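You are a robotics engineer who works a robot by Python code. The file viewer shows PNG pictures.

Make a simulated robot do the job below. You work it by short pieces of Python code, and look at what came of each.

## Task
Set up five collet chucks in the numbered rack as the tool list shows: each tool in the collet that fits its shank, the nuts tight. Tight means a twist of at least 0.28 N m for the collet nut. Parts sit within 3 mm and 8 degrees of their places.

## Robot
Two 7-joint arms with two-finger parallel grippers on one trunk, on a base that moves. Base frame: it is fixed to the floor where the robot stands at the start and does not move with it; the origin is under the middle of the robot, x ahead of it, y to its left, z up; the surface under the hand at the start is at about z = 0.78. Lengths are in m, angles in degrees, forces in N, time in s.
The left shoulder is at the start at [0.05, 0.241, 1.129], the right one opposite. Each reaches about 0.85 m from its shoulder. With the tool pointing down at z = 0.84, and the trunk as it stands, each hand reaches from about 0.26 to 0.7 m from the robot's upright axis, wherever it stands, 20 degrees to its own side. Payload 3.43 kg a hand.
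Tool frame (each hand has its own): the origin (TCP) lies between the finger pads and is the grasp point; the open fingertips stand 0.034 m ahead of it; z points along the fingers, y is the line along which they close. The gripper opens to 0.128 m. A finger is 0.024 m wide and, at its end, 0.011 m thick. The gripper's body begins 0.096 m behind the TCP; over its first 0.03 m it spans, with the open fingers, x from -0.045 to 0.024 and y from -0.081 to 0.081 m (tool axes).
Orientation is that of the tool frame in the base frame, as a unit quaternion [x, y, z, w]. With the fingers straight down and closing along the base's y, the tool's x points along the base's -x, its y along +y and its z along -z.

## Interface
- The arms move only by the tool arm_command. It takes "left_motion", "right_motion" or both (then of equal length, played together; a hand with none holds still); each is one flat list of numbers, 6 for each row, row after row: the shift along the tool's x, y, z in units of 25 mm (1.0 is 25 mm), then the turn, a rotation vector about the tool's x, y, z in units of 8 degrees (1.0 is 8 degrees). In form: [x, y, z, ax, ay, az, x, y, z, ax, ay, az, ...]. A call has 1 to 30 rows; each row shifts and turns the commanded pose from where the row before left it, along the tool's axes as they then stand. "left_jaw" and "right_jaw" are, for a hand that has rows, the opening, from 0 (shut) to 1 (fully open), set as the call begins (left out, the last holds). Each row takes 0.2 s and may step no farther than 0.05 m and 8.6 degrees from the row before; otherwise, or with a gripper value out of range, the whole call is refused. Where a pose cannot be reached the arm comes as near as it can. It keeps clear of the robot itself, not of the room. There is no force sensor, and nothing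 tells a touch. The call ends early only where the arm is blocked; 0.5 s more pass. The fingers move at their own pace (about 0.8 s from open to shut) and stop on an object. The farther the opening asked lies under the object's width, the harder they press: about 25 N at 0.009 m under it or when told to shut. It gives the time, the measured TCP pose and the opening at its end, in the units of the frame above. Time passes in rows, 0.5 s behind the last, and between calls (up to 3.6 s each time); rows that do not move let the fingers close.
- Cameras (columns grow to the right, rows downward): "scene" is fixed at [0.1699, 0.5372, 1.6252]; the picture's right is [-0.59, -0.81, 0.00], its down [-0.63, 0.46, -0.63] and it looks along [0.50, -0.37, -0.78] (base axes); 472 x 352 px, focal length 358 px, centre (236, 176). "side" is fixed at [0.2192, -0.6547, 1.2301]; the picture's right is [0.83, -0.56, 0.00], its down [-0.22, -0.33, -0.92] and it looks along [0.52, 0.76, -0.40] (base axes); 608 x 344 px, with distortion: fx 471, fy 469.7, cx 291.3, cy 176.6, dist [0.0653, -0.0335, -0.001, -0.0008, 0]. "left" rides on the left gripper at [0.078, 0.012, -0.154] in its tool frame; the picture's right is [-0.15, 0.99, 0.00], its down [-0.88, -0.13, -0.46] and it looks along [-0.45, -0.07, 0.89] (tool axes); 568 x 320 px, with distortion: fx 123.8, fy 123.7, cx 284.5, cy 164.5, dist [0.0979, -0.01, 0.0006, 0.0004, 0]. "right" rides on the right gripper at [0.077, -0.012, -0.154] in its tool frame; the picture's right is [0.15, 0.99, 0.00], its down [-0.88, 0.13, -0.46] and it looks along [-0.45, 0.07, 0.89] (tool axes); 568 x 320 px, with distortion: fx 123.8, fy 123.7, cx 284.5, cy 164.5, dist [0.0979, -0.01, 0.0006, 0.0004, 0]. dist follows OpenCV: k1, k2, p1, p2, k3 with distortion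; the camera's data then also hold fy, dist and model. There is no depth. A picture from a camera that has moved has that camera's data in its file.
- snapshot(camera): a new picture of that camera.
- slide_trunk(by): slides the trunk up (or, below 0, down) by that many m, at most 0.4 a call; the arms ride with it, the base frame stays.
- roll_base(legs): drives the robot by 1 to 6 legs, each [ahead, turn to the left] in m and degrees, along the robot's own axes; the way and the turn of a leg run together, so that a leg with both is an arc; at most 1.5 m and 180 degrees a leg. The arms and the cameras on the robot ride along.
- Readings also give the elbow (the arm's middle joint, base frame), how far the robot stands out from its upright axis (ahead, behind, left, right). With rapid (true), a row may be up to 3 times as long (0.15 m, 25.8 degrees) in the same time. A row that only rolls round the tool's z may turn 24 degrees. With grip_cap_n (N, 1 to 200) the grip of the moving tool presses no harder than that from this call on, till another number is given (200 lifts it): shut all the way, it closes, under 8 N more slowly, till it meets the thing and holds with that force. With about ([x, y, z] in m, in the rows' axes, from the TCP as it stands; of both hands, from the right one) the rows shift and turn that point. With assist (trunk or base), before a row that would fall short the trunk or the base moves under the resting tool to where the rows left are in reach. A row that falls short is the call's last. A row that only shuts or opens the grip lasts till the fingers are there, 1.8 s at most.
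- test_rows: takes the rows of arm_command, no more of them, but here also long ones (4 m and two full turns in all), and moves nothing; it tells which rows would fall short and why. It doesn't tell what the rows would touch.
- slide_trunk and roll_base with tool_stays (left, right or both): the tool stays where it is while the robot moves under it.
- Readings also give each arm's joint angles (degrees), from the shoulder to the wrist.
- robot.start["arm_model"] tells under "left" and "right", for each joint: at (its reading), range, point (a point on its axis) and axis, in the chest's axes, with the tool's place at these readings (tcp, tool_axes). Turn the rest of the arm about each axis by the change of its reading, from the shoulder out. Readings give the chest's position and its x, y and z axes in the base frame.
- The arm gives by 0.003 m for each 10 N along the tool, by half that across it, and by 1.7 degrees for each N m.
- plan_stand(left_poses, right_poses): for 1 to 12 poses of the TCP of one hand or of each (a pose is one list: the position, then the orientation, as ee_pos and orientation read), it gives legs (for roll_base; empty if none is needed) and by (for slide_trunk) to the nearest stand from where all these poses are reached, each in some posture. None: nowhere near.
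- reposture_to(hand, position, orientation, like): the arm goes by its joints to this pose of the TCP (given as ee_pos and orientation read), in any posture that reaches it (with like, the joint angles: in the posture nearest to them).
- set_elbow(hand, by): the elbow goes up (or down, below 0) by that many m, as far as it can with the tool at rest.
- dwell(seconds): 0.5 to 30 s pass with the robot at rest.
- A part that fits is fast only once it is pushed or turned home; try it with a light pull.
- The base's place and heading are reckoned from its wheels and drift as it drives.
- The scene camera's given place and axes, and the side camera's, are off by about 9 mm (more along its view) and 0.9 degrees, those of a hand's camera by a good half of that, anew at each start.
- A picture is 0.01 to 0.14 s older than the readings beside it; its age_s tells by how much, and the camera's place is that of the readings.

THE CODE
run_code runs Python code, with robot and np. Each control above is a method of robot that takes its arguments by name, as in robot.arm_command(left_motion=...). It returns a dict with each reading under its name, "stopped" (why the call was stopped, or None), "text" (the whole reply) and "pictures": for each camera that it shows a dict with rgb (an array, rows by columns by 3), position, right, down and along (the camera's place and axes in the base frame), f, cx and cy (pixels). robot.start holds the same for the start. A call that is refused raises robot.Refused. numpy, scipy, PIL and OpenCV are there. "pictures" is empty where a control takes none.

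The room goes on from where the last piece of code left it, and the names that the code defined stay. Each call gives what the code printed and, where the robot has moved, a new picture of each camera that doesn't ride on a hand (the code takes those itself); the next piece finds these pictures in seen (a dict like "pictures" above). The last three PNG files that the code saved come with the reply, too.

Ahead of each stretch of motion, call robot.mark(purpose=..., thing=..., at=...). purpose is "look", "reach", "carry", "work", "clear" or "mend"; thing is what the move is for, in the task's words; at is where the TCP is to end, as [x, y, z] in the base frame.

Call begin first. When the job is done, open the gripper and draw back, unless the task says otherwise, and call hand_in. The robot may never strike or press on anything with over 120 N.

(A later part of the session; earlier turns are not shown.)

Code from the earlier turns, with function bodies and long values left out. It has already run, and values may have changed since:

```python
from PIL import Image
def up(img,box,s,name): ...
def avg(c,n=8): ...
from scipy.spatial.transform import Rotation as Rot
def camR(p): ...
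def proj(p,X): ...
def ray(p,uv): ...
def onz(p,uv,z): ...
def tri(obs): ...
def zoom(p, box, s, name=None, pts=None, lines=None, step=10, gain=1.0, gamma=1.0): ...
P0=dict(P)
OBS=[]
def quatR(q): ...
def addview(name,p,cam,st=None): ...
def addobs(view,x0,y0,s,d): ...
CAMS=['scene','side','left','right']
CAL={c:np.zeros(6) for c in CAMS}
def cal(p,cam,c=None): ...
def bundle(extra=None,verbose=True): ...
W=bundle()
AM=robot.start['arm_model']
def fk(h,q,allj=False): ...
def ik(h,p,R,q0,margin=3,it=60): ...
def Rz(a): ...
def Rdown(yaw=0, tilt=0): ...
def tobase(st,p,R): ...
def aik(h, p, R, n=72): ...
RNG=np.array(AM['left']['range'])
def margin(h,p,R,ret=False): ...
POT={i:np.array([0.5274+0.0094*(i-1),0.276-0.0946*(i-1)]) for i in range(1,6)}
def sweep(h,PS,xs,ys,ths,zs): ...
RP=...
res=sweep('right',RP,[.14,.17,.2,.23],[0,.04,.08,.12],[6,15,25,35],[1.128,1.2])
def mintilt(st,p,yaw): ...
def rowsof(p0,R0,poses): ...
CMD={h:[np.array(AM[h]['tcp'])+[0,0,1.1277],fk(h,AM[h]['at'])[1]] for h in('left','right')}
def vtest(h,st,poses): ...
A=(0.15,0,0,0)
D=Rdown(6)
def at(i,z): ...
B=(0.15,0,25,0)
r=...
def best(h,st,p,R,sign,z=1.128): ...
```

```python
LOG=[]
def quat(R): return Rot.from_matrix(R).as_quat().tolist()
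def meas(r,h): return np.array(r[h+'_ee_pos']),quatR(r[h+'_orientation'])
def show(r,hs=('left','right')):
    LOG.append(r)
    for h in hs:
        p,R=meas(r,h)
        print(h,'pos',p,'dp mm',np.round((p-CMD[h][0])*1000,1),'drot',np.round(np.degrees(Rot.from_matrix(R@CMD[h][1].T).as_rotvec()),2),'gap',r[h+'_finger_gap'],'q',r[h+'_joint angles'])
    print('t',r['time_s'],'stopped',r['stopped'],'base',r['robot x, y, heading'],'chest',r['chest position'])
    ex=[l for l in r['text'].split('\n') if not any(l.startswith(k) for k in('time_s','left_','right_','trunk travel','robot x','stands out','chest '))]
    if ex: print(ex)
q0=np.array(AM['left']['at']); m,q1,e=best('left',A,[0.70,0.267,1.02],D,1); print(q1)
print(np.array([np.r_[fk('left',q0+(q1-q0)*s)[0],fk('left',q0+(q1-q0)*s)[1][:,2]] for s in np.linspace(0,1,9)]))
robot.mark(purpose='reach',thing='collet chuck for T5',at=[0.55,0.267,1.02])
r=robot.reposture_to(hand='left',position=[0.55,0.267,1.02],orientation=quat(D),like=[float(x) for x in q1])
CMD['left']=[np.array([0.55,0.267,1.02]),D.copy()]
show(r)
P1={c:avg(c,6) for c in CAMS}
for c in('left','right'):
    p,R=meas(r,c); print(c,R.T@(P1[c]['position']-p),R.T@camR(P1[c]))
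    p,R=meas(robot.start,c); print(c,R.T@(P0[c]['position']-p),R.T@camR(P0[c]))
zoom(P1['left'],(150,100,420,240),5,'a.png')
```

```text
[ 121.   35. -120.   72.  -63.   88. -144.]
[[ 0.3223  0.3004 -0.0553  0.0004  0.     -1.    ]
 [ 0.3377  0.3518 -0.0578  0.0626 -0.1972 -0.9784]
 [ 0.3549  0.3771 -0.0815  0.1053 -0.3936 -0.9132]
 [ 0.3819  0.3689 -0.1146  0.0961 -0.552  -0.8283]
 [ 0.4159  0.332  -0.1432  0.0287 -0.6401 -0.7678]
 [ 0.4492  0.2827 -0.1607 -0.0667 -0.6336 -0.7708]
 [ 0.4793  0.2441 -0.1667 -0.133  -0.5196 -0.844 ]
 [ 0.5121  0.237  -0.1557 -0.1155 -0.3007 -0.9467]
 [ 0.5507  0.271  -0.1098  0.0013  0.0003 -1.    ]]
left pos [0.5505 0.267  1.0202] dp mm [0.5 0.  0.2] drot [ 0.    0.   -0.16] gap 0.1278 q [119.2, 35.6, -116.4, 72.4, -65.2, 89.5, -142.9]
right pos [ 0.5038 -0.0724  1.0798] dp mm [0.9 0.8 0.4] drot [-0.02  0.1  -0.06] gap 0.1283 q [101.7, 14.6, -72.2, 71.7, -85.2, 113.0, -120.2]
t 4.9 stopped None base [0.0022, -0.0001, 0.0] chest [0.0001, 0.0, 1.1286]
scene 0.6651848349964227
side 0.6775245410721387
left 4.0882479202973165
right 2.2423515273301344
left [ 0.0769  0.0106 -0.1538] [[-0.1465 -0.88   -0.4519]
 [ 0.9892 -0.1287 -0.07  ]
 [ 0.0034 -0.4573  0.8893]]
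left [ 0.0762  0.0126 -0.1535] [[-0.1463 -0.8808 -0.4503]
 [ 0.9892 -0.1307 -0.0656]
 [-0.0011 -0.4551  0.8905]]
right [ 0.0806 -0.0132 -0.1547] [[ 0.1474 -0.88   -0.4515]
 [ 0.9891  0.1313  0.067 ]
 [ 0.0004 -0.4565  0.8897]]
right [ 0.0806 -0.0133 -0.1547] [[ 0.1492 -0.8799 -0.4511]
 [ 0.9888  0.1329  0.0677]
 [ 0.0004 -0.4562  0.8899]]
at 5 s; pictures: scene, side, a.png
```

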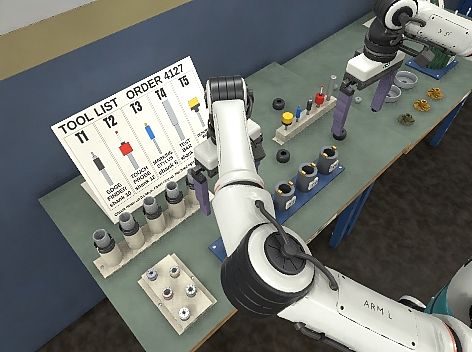

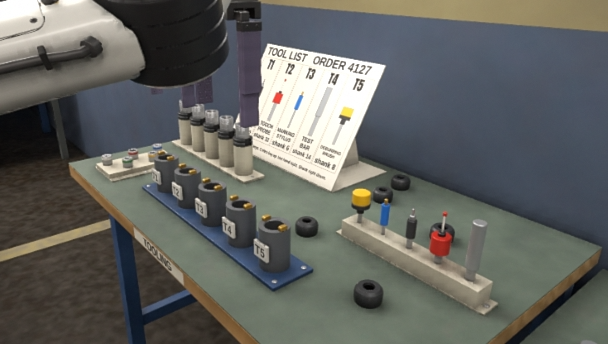

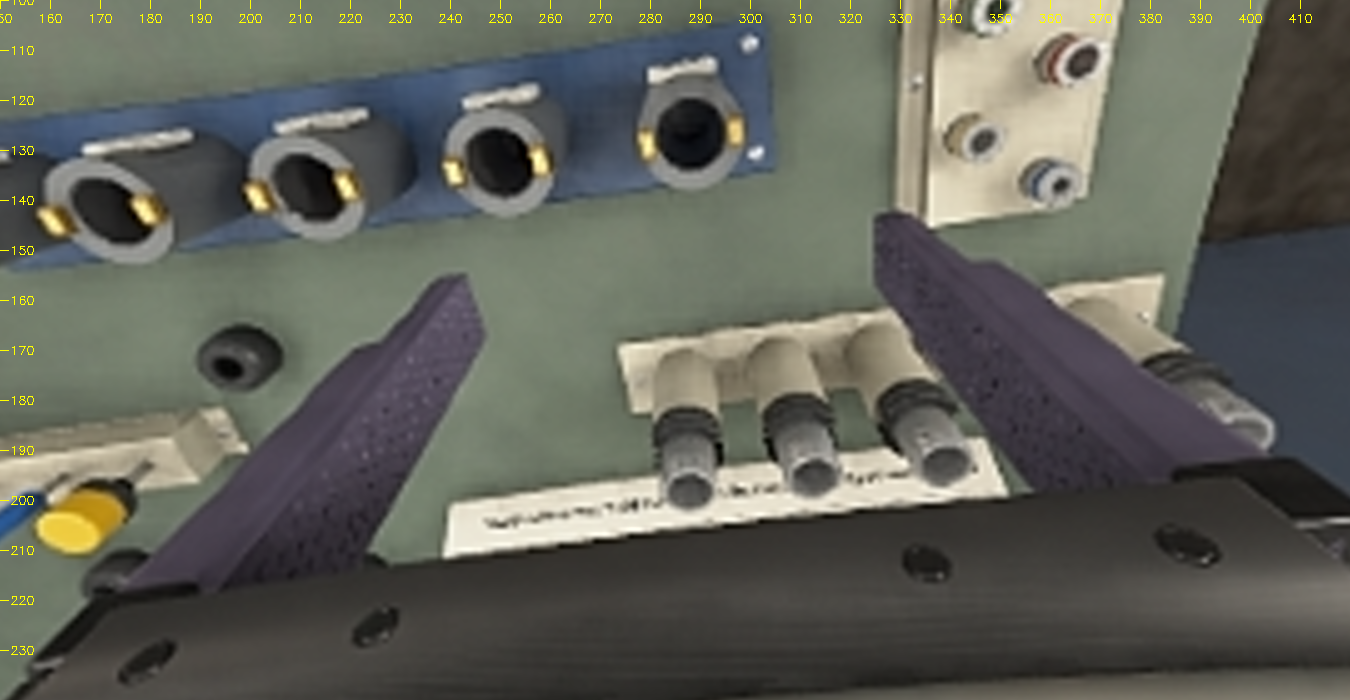

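```python
import pickle, copy
STAND=0
SHOTS={}
def keep(name,p,cam,r,cmd=None):
    SHOTS[name]=dict(p=p,cam=cam,stand=STAND,r={k:v for k,v in r.items() if k not in('pictures','text')},cmd=copy.deepcopy(CMD if cmd is None else cmd))
CMD0={h:[np.array(AM[h]['tcp'])+[0,0,1.1277],fk(h,AM[h]['at'])[1]] for h in('left','right')}
for c in CAMS: keep(c+'0',P0[c],c,robot.start,CMD0); keep(c+'1',P1[c],c,r)
def avg(c,n=5):
    ims=[robot.snapshot(camera=c)['pictures'][c] for i in range(n)]
    p=dict(ims[-1]); p['rgb']=np.mean([i['rgb'].astype(float) for i in ims],0).round().astype(np.uint8)
    return p
NS=[1]
def shoot(cams=CAMS,n=5):
    NS[0]+=1
    for c in cams: keep(c+str(NS[0]),avg(c,n),c,LOG[-1])
    print('shot',NS[0]); return NS[0]
robot.mark(purpose='reach',thing='collet chuck for T5',at=[0.70,0.267,1.02])
r=robot.roll_base(legs=[[0.15,0.0]])
STAND=1
for h in CMD: CMD[h][0]=CMD[h][0]+[0.15,0,0]
show(r); n=shoot()
zoom(SHOTS['left%d'%n]['p'],(200,30,420,200),6,'a.png')
zoom(SHOTS['right%d'%n]['p'],(170,30,490,230),4.5,'b.png')
zoom(SHOTS['scene1']['p'],(260,130,360,215),10,'c.png')
```

```text
left pos [0.6996 0.266  1.0198] dp mm [-0.4 -1.  -0.2] drot [-0.22 -0.13 -0.16] gap 0.1278 q [119.2, 35.6, -116.3, 72.4, -65.3, 89.5, -142.9]
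right pos [ 0.6526 -0.0739  1.0809] dp mm [-0.3 -0.7  1.5] drot [-0.02  0.1  -0.29] gap 0.1283 q [101.7, 14.6, -72.2, 71.7, -85.2, 113.1, -120.2]
t 6.5 stopped None base [0.1509, 0.0024, -0.2] chest [0.1513, -0.0002, 1.1291]
shot 2
at 7 s; pictures: scene, side, a.png, b.png, c.png
```

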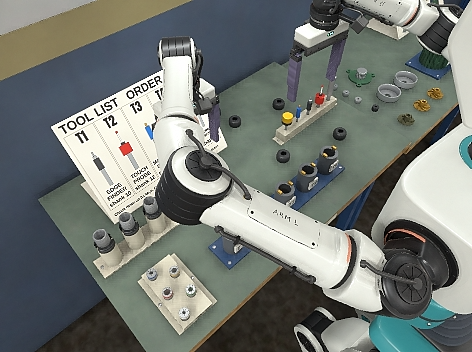

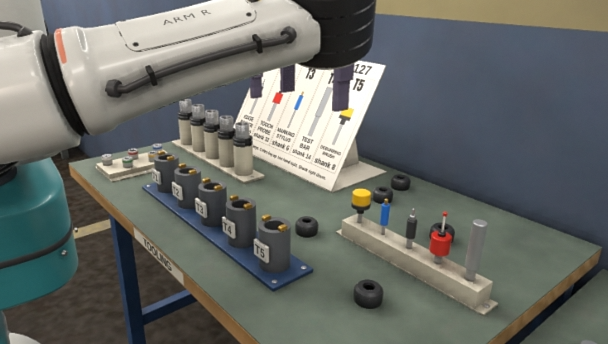

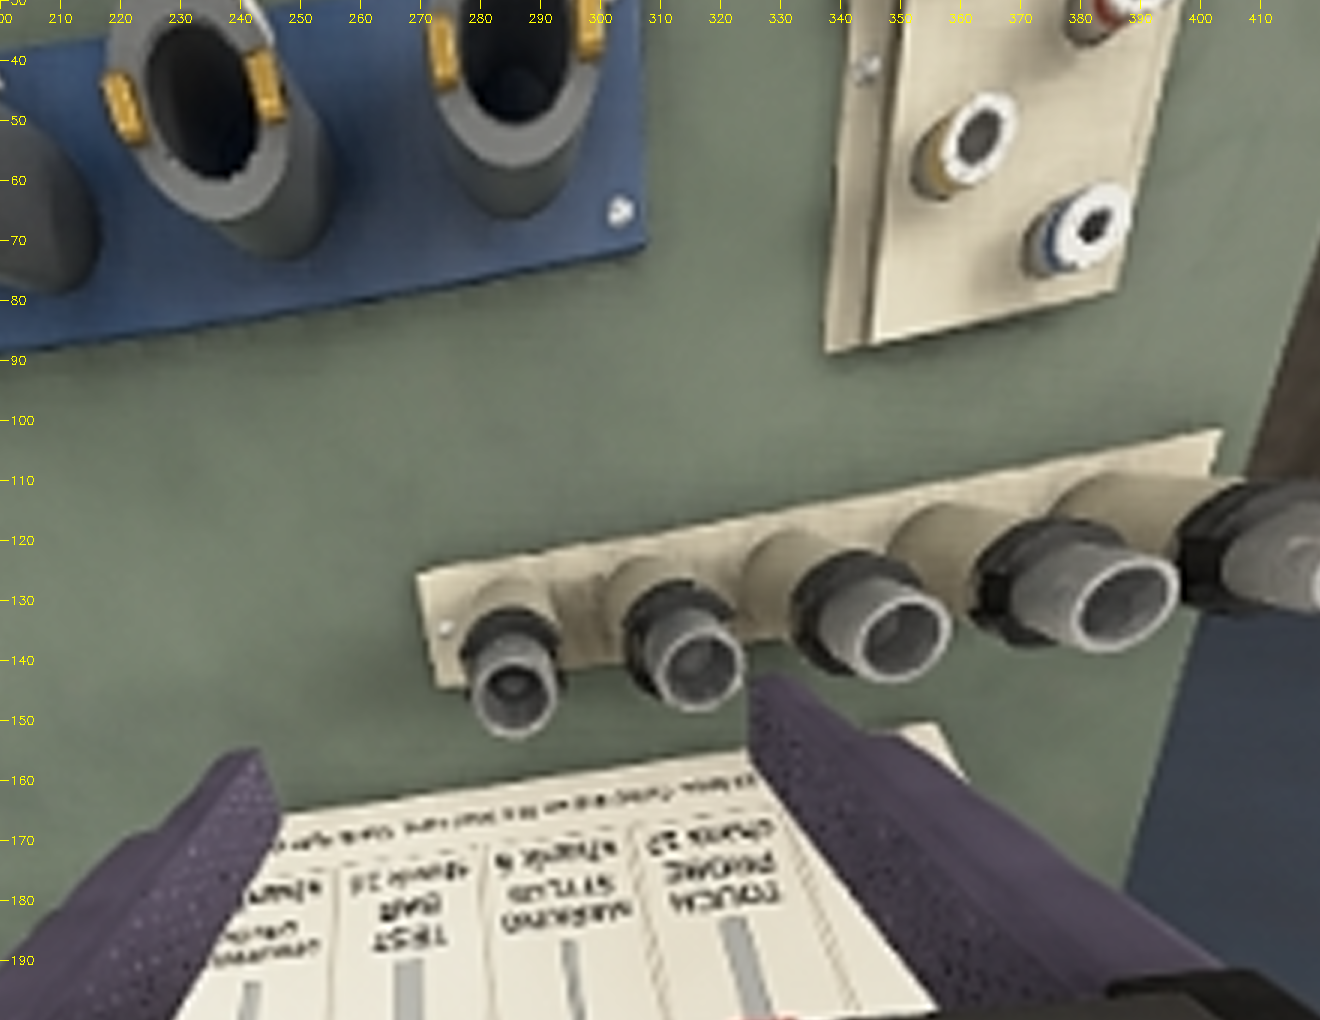

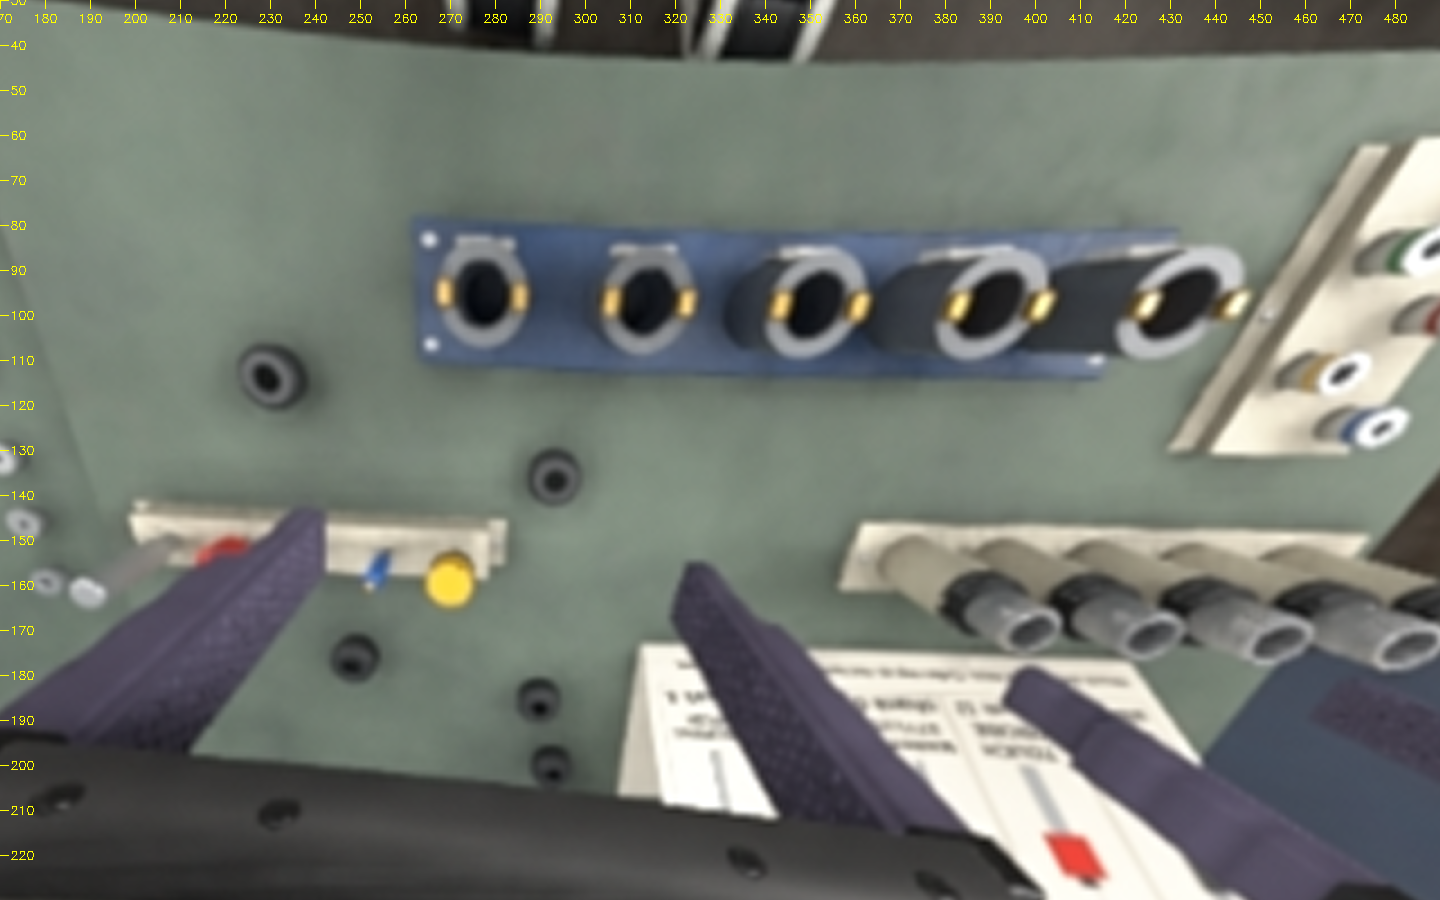

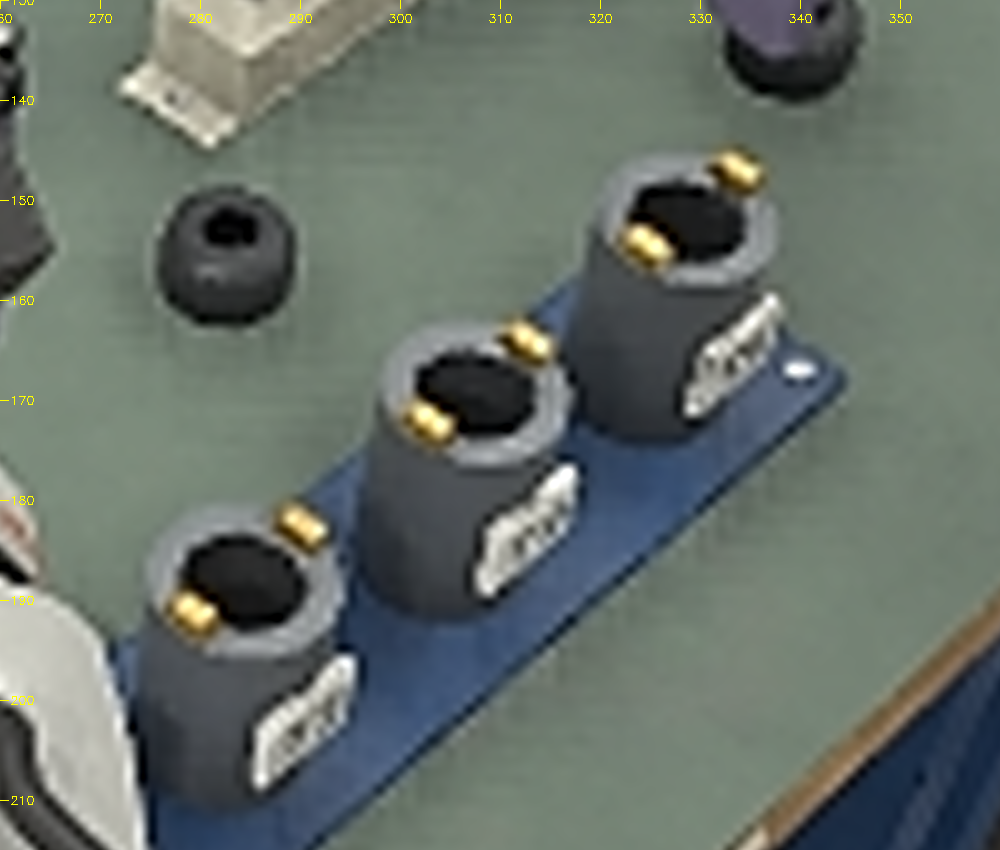

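```python
from scipy.ndimage import map_coordinates, spline_filter
def gray(p):
    if '_g' not in p: p['_g']=spline_filter(p['rgb'].astype(float)@[.3,.55,.15],3)
    return p['_g']
def samp(g,uv): return map_coordinates(g,[uv[...,1],uv[...,0]],order=3,prefilter=False,mode='nearest')
def edges(p,uv,nrm,pol,w=2.0,g=None):
    t=np.arange(-w,w+.01,0.1); g=gray(p) if g is None else g
    pr=samp(g,uv[:,None,:]+t[None,:,None]*nrm[:,None,:]); d=np.gradient(pr,0.1,axis=1)
    d=np.abs(d) if pol==0 else d*pol
    i=(d*np.exp(-t**2/(2*(1.5*w)**2))).argmax(1); ok=(i>0)&(i<len(t)-1); i=np.clip(i,1,len(t)-2); k=np.arange(len(i))
    a,b,c=d[k,i-1],d[k,i],d[k,i+1]; off=np.clip(0.5*(a-c)/np.minimum(a-2*b+c,-1e-9),-3,3)
    return t[i]+0.1*off,np.where(ok,b,0)
def circ(c,r,ang): return np.asarray(c)+r*np.c_[np.cos(ang),np.sin(ang),0*ang]
def fitcirc(p,c,r,pol,w=2.0,ang=None,fixr=False,it=3):
    ang=np.linspace(0,2*np.pi,60,endpoint=False) if ang is None else ang
    c=np.array(c,float)
    for k in range(it):
        uv=proj(p,circ(c,r,ang)); tg=proj(p,circ(c,r,ang+.01))-uv; n=np.c_[tg[:,1],-tg[:,0]]; n/=np.linalg.norm(n,axis=1)[:,None]
        n*=np.sign(((uv-proj(p,c))*n).sum(1))[:,None]
        e,m=edges(p,uv,n,pol,w if k==0 else min(w,1.3))
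        J=np.stack([((proj(p,circ(c+d[:3],r+d[3],ang))-uv)*n).sum(1)/1e-4 for d in 1e-4*np.array([[1,0,0,0],[0,1,0,0],[0,0,0,1]])],1)
        if fixr: J=J[:,:2]
        w0=np.clip(m/ (np.percentile(m,60)+1e-6),0,1); x=np.zeros(J.shape[1]); ww=w0.copy()
        for j in range(12):
            x=np.linalg.lstsq(J*ww[:,None],e*ww,rcond=None)[0]; res=e-J@x; ww=w0/np.sqrt(1+(res/max(.15,1-0.15*j))**4)
        c[:2]+=x[:2]
        if not fixr: r+=x[2]
    return c,r,float((np.abs(res)<0.3)[m>0].sum()/len(res))
def blob(p,X,kind,rad):
    uv=proj(p,X); s=np.linalg.norm(proj(p,X+rad*np.array(p['right']))-uv); s=max(s,np.linalg.norm(proj(p,X+rad*np.array(p['down']))-uv))+1
    im=p['rgb'].astype(float); H,Wd=im.shape[:2]
    if not(s<uv[0]<Wd-s-1 and s<uv[1]<H-s-1): return None
    f={'y':(im[...,0]+im[...,1])/2-im[...,2],'w':im.min(2)}[kind]
    yy,xx=np.mgrid[:H,:Wd]
    for k in range(3):
        m=np.hypot(xx-uv[0],yy-uv[1])<s; v=f[m]; bg=np.percentile(v,30); pk=np.percentile(v,97)
        if pk-bg<35: return None
        w=np.clip((v-bg)/(pk-bg)-0.25,0,0.5); uv=np.array([(xx[m]*w).sum(),(yy[m]*w).sum()])/w.sum()
    return uv
# ---- pose model
MOUNT={'left':[np.array([0.078,0.012,-0.154]),None],'right':[np.array([0.077,-0.012,-0.154]),None]}
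for h in MOUNT:
    L=[(s['cmd'][h][1].T@(s['p']['position']-s['cmd'][h][0]),s['cmd'][h][1].T@camR(s['p'])) for s in SHOTS.values() if s['cam']==h]
    print(h,np.array([l[0] for l in L])); MOUNT[h][1]=Rot.from_matrix([l[1] for l in L]).mean().as_matrix()
STO={0:np.zeros(3),1:np.zeros(3)}; STC={0:np.zeros(3),1:np.array([.15,0,0])}
HOFF={'left':np.zeros(6),'right':np.zeros(6)}
DEV={}
def s2w(st,p,R,o=None):
    o=STO[st] if o is None else o; Q=Rot.from_rotvec([0,0,o[2]]).as_matrix()
    return Q@(p-STC[st])+STC[st]+[o[0],o[1],0],Q@R
def w2s(st,p,R):
    o=STO[st]; Q=Rot.from_rotvec([0,0,o[2]]).as_matrix()
    return Q.T@(np.array(p)-STC[st]-[o[0],o[1],0])+STC[st],Q.T@R
def view(name,cal_=None,sto=None,dev=None,hoff=None):
    s=SHOTS[name]; h=s['cam']; p=s['p']; c=CAL[h] if cal_ is None else cal_
    gray(p)
    if h in('scene','side'): return cal(p,h,c)
    d=(DEV.get(name,np.zeros(6)) if dev is None else dev)+(HOFF[h] if hoff is None else hoff)
    tp,tR=s['cmd'][h]; tp=tp+d[:3]; tR=Rot.from_rotvec(d[3:]).as_matrix()@tR
    tp,tR=s2w(s['stand'],tp,tR,sto)
    q=dict(p); q['position']=tp+tR@MOUNT[h][0]; q['right'],q['down'],q['along']=(tR@MOUNT[h][1]).T
    return cal(q,h,c)
OB={(v,k):(uv,0.35) for v,k,uv in OBS}
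def put(v,x0,y0,s,d,sig=0.35):
    for k,(X,Y) in d.items(): OB[(v,k)]=(np.array([x0+X/s,y0+Y/s]),sig)
put('left1',150,100,5,dict(sNL=(750,43),sFL=(756,152),K1p=(736,130),K1m=(647,144),K2p=(540,160),K2m=(454,172),K3p=(347,186),K3m=(259,197),K4p=(148,209),K4m=(55,219),Cr=(1082,61),Cy=(984,140),Cb=(1060,185),cs=(916,82),H5=(690,490),H4=(816,476),H3=(946,463),ND=(229,368),htNR=(617,343),htNL=(1164,274),sign=(448,503)))
put('left2',200,30,6,dict(sFL=(620,211),K1m=(443,52),K2p=(265,88),K2m=(125,109),Cy=(980,137),Cb=(1094,227),cs=(866,68),H5=(515,697),H4=(701,669),H3=(905,637),H2=(1126,602),htNR=(416,574),htNL=(1222,430)))
put('right2',170,30,4.5,dict(sNR=(429,239),sFR=(431,344),K5m=(444,293),K5p=(520,297),K4m=(611,301),K4p=(687,301),K3m=(782,304),K3p=(859,305),K2m=(958,305),K2p=(1042,305),K1m=(1147,304),K1p=(1236,304),Cy=(1345,373),Cb=(1382,428),cs=(1269,314),H5=(1033,631),H4=(1153,633),H3=(1281,640),NE=(268,378),ND=(555,481),NC=(352,660),NB=(540,706),NA=(552,771),brush=(449,584),bar=(87,593),sign=(640,644),htNR=(861,523)))
put('scene1',260,130,10,dict(K3p=(195,612),K3m=(301,526),K4p=(428,422),K4m=(526,342),K5p=(647,244),K5m=(738,172),P3=(245,580),P4=(477,392),P5=(687,220),sNR=(798,370),ND=(231,227)))
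def bundle(verbose=1,extra=None):
    global W
    cnt={}
    for v,k in OB: cnt.setdefault(k,[]).append(v)
    names=sorted(k for k in cnt if len(cnt[k])>1); idx={n:i for i,n in enumerate(names)}
    vs=sorted({v for v,k in OB if k in idx}); hv=[v for v in vs if SHOTS[v]['cam'] in MOUNT]; sts=[s for s in STO if s>0]
    VV={v:view(v) for v in vs}
    X0=np.array([W[n] if n in W else tri([(VV[v],OB[(v,n)][0]) for v in cnt[n]])[0] for n in names])
    byv={v:([idx[k] for vv,k in OB if vv==v and k in idx],np.array([OB[(vv,k)][0] for vv,k in OB if vv==v and k in idx]),np.array([OB[(vv,k)][1] for vv,k in OB if vv==v and k in idx])) for v in vs}
    n1=24;n2=n1+3*len(sts);n3=n2+12;n4=n3+6*len(hv)
    x=np.r_[np.concatenate([CAL[c] for c in CAMS]),np.concatenate([STO[s] for s in sts]),HOFF['left'],HOFF['right'],np.concatenate([DEV.get(v,np.zeros(6)) for v in hv]),X0.ravel()]
    sig=np.r_[np.concatenate([(1 if c in('scene','side') else .6)*np.array([.005,.005,.008,.009,.009,.009]) for c in CAMS]),np.tile([.01,.01,.03],len(sts)),np.tile([.0005]*3+[.001]*3,2),np.concatenate([SHOTS[v].get('sig',1)*np.array([.0004]*3+[.0012]*3) for v in hv])]
    def ids(v):
        h=SHOTS[v]['cam']; i=list(range(6*CAMS.index(h),6*CAMS.index(h)+6))
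        if h in MOUNT:
            j=n2+6*(h=='right'); i+=list(range(j,j+6)); j=n3+6*hv.index(v); i+=list(range(j,j+6))
            st=SHOTS[v]['stand']
            if st>0: j=n1+3*sts.index(st); i+=list(range(j,j+3))
        return i
    def mk(v,y): return view(v,y[:6]) if len(y)==6 else view(v,y[:6],y[18:21] if len(y)>18 else None,y[12:18],y[6:12])
    for it in range(8):
        Hh=np.zeros((len(x),len(x))); g=np.zeros(len(x)); Hh[:n4,:n4]+=np.diag(1/sig**2); g[:n4]+=x[:n4]/sig**2; RES={}
        X=x[n4:].reshape(-1,3)
        for v in vs:
            pi,uv,sg=byv[v]; I=ids(v); y=x[I]; V=mk(v,y); u0=proj(V,X[pi]); res=u0-uv; RES[v]=res
            J=np.zeros((len(pi),2,len(x)))
            for a,i in enumerate(I):
                yy=y.copy();yy[a]+=1e-6; J[:,:,i]=(proj(mk(v,yy),X[pi])-u0)/1e-6
            for a in range(3):
                d=(proj(V,X[pi]+1e-6*np.eye(3)[a])-u0)/1e-6
                J[np.arange(len(pi)),:,n4+3*np.array(pi)+a]=d
            w=1/sg/np.sqrt(1+(np.linalg.norm(res,axis=1)/sg/2)**2)
            J=(J*w[:,None,None]).reshape(-1,len(x)); Hh+=J.T@J; g+=J.T@(res*w[:,None]).ravel()
        if extra:
            fe=lambda z: extra({n:z[3*i:3*i+3] for n,i in idx.items()}); z=x[n4:]; e0=fe(z)
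            J=np.stack([(fe(z+1e-6*np.eye(len(z))[i])-e0)/1e-6 for i in range(len(z))],1); Hh[n4:,n4:]+=J.T@J; g[n4:]+=J.T@e0
        Hh[n4:,n4:]+=np.eye(len(x)-n4)*100
        dx=-np.linalg.solve(Hh,g); x+=dx
        if np.abs(dx).max()<2e-6: break
    for i,c in enumerate(CAMS): CAL[c]=x[6*i:6*i+6]
    for i,s in enumerate(sts): STO[s]=x[n1+3*i:n1+3*i+3]
    HOFF['left']=x[n2:n2+6];HOFF['right']=x[n2+6:n3]
    for i,v in enumerate(hv): DEV[v]=x[n3+6*i:n3+6*i+6]
    X=x[n4:].reshape(-1,3); W.update({n:X[i].copy() for n,i in idx.items()}); sd_=np.sqrt(np.diag(np.linalg.inv(Hh)))
    f6=lambda c:(np.round(c[:3]*1000,1),np.round(np.degrees(c[3:]),2))
    if verbose:
        for i,c in enumerate(CAMS): print(c,*f6(CAL[c]),'+-',*f6(sd_[6*i:6*i+6]))
        for s in sts: print('stand',s,STO[s][:2]*1000,np.degrees(STO[s][2]))
        print('hoff',*f6(HOFF['left']),*f6(HOFF['right']))
        for v in vs[:] : 
            bad=[(names[i],np.round(r_,1).tolist()) for i,r_,s_ in zip(byv[v][0],RES[v],byv[v][2]) if np.linalg.norm(r_)>3*s_]
            print(v,len(RES[v]),'rms %.2f'%np.sqrt((RES[v]**2).mean()),*(f6(DEV[v]) if v in hv else ''),bad)
    if verbose>1:
        for n,i in idx.items(): print(n,W[n],np.round(sd_[n4+3*i:n4+3*i+3]*1000,1),len(cnt[n]))
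bundle(2)
```

```text
left [[ 0.0762  0.0118 -0.1542]
 [ 0.0764  0.0107 -0.154 ]
 [ 0.0766  0.0102 -0.1542]]
right [[ 0.0793 -0.0123 -0.1552]
 [ 0.0794 -0.0122 -0.1553]
 [ 0.0783 -0.011  -0.1558]]
scene [-2.  -1.2 -3.4] [-0.06  0.61  0.7 ] +- [3.  3.  3.4] [0.18 0.18 0.16]
side [ 8.4  0.7 -4.2] [-0.09 -0.5  -0.83] +- [2.9 3.2 4. ] [0.18 0.14 0.17]
left [ 0.7 -1.8  1. ] [ 0.05  0.15 -0.01] +- [2.  2.  2.8] [0.15 0.17 0.15]
right [ 2.  -1.6 -3.5] [-0.19  0.26 -0.1 ] +- [2.1 2.  2.8] [0.17 0.17 0.16]
stand 1 [-0.1607  0.8526] -0.09152170430865174
hoff [-0. -0. -0.] [ 0. -0.  0.] [-0.1  0.   0. ] [ 0.01 -0.01  0.01]
left0 16 rms 0.17 [0.2 0.2 0. ] [ 0.03 -0.03  0.05] []
left1 21 rms 0.17 [-0.  -0.1  0.1] [ 0.   -0.01 -0.02] []
left2 13 rms 0.16 [-0.1 -0.1 -0.1] [-0.03  0.03 -0.02] []
right0 28 rms 0.16 [-0.2 -0.1 -0.1] [0.02 0.03 0.01] []
right2 27 rms 0.24 [0.1 0.1 0.1] [-0.01 -0.04  0.  ] [('NC', [0.0, 1.1])]
scene0 37 rms 0.18 []
scene1 11 rms 0.13 []
side0 45 rms 0.18 []
Cb [0.5758 0.4866 0.8148] [2.4 2.6 3.3] 7
Cg [0.4848 0.4329 0.8158] [2.4 2.5 3.2] 4
Cr [0.5117 0.4798 0.8158] [2.4 2.6 3.3] 4
Cw [0.4481 0.4738 0.816 ] [2.4 2.6 3.3] 3
Cy [0.5479 0.4398 0.8148] [2.3 2.5 3.2] 7
H1 [0.6807 0.5413 0.9086] [2.6 2.7 3.4] 3
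H2 [0.6884 0.4744 0.9081] [2.5 2.5 3.3] 4
H3 [0.6952 0.4067 0.9084] [2.4 2.4 3.2] 6
H4 [0.7026 0.3386 0.9077] [2.4 2.4 3.1] 6
H5 [0.7096 0.271  0.9078] [2.4 2.3 3.1] 4
K1m [0.5299 0.2572 0.8646] [2.2 2.3 2.9] 7
K1p [0.5255 0.3    0.8647] [2.2 2.3 3. ] 6
K2m [0.5396 0.162  0.8648] [2.2 2.3 2.9] 7
K2p [0.5353 0.2046 0.8649] [2.2 2.3 2.9] 7
K3m [0.5493 0.0672 0.8649] [2.2 2.3 2.9] 6
K3p [0.5451 0.1094 0.8651] [2.2 2.3 2.9] 7
K4m [ 0.5592 -0.0283  0.8646] [2.3 2.4 2.9] 5
K4p [0.5547 0.0145 0.865 ] [2.3 2.4 2.8] 5
K5m [ 0.5693 -0.1232  0.8653] [2.4 2.5 2.9] 4
K5p [ 0.5648 -0.0808  0.865 ] [2.3 2.5 2.9] 4
NA [0.977  0.0175 0.8057] [3.3 2.9 3.6] 3
NB [ 0.8972 -0.009   0.8045] [3.1 2.8 3.5] 3
NC [ 0.8747 -0.1872  0.8045] [3.1 3.  3.5] 3
ND [ 0.6802 -0.0334  0.8032] [2.5 2.5 3.1] 6
NE [ 0.6404 -0.2479  0.8036] [2.6 2.8 3.2] 3
P1 [0.528  0.2787 0.8596] [2.3 2.4 3. ] 3
P2 [0.5378 0.1837 0.8591] [2.3 2.4 2.9] 3
P3 [0.5471 0.0884 0.8596] [2.3 2.4 2.9] 3
P4 [ 0.5571 -0.0069  0.8601] [2.3 2.4 2.9] 3
P5 [ 0.5671 -0.1019  0.8604] [2.4 2.5 2.9] 3
b1 [ 0.748  -0.1034  0.8117] [2.7 2.7 3.2] 2
b2 [ 0.754  -0.1586  0.8124] [2.8 2.8 3.3] 2
b3 [ 0.7595 -0.2138  0.8122] [2.9 2.9 3.3] 2
b4 [ 0.7653 -0.2687  0.8125] [3.  3.  3.4] 2
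b5 [ 0.7708 -0.3236  0.8134] [3.1 3.1 3.5] 2
bar [ 0.7699 -0.3228  0.9075] [2.8 3.  3.1] 3
brush [ 0.7477 -0.1035  0.873 ] [2.6 2.6 3.1] 4
cs [0.5192 0.4094 0.7826] [2.3 2.5 3.3] 6
edge [ 0.7596 -0.2123  0.8839] [2.9 2.9 3.2] 2
htNL [0.647  0.5816 0.7838] [2.6 2.9 3.7] 4
htNR [0.6849 0.223  0.7838] [2.4 2.5 3.2] 5
probe [ 0.7657 -0.2678  0.8983] [2.9 2.9 3.2] 2
sFL [0.553  0.3197 0.7876] [2.3 2.4 3.4] 4
sFR [ 0.6005 -0.1379  0.7881] [2.5 2.8 3.2] 2
sNL [0.4933 0.3141 0.7865] [2.3 2.4 3.2] 5
sNR [ 0.541  -0.1436  0.7874] [2.4 2.6 3.1] 5
sign [0.8269 0.0754 0.7819] [2.8 2.6 3.3] 5
stylus [ 0.7541 -0.1581  0.879 ] [2.8 2.8 3.1] 2
at 7 s; pictures: none, as the robot has not moved
```

```python
def toolcam(h,p,c=None):
    q=dict(p); q['position']=MOUNT[h][0]; q['right'],q['down'],q['along']=MOUNT[h][1].T
    return cal(q,h,c)
def fingerlines(h,p,gap):
    q=toolcam(h,p); L=[]
    for sy in(-1,1):
        y=sy*gap/2
        pts=np.array([[.012,y,-.09],[.012,y,.034],[-.012,y,.034],[-.012,y,-.09]])
        L.append(proj(q,np.vstack([np.linspace(pts[i],pts[i+1],20) for i in range(3)])))
        L.append(proj(q,np.array([[.012,y,.034],[.012,y+sy*.011,.034],[.012,y+sy*.011,0]])))
    return L
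p=SHOTS['left2']['p']; zoom(p,(160,130,410,240),5.6,'a.png',lines=fingerlines('left',p,.128),gamma=.75)
p=SHOTS['right0']['p']; zoom(p,(160,130,410,240),5.6,'b.png',lines=fingerlines('right',p,.128),gamma=.75)
a=zoom(SHOTS['side0']['p'],(185,0,275,135),7,gamma=.7);b=zoom(SHOTS['side2']['p'],(265,0,375,135),7,gamma=.7)
Image.fromarray(np.hstack([a,b])).save('c.png')
```

```text
at 7 s; pictures: a.png, b.png, c.png
```

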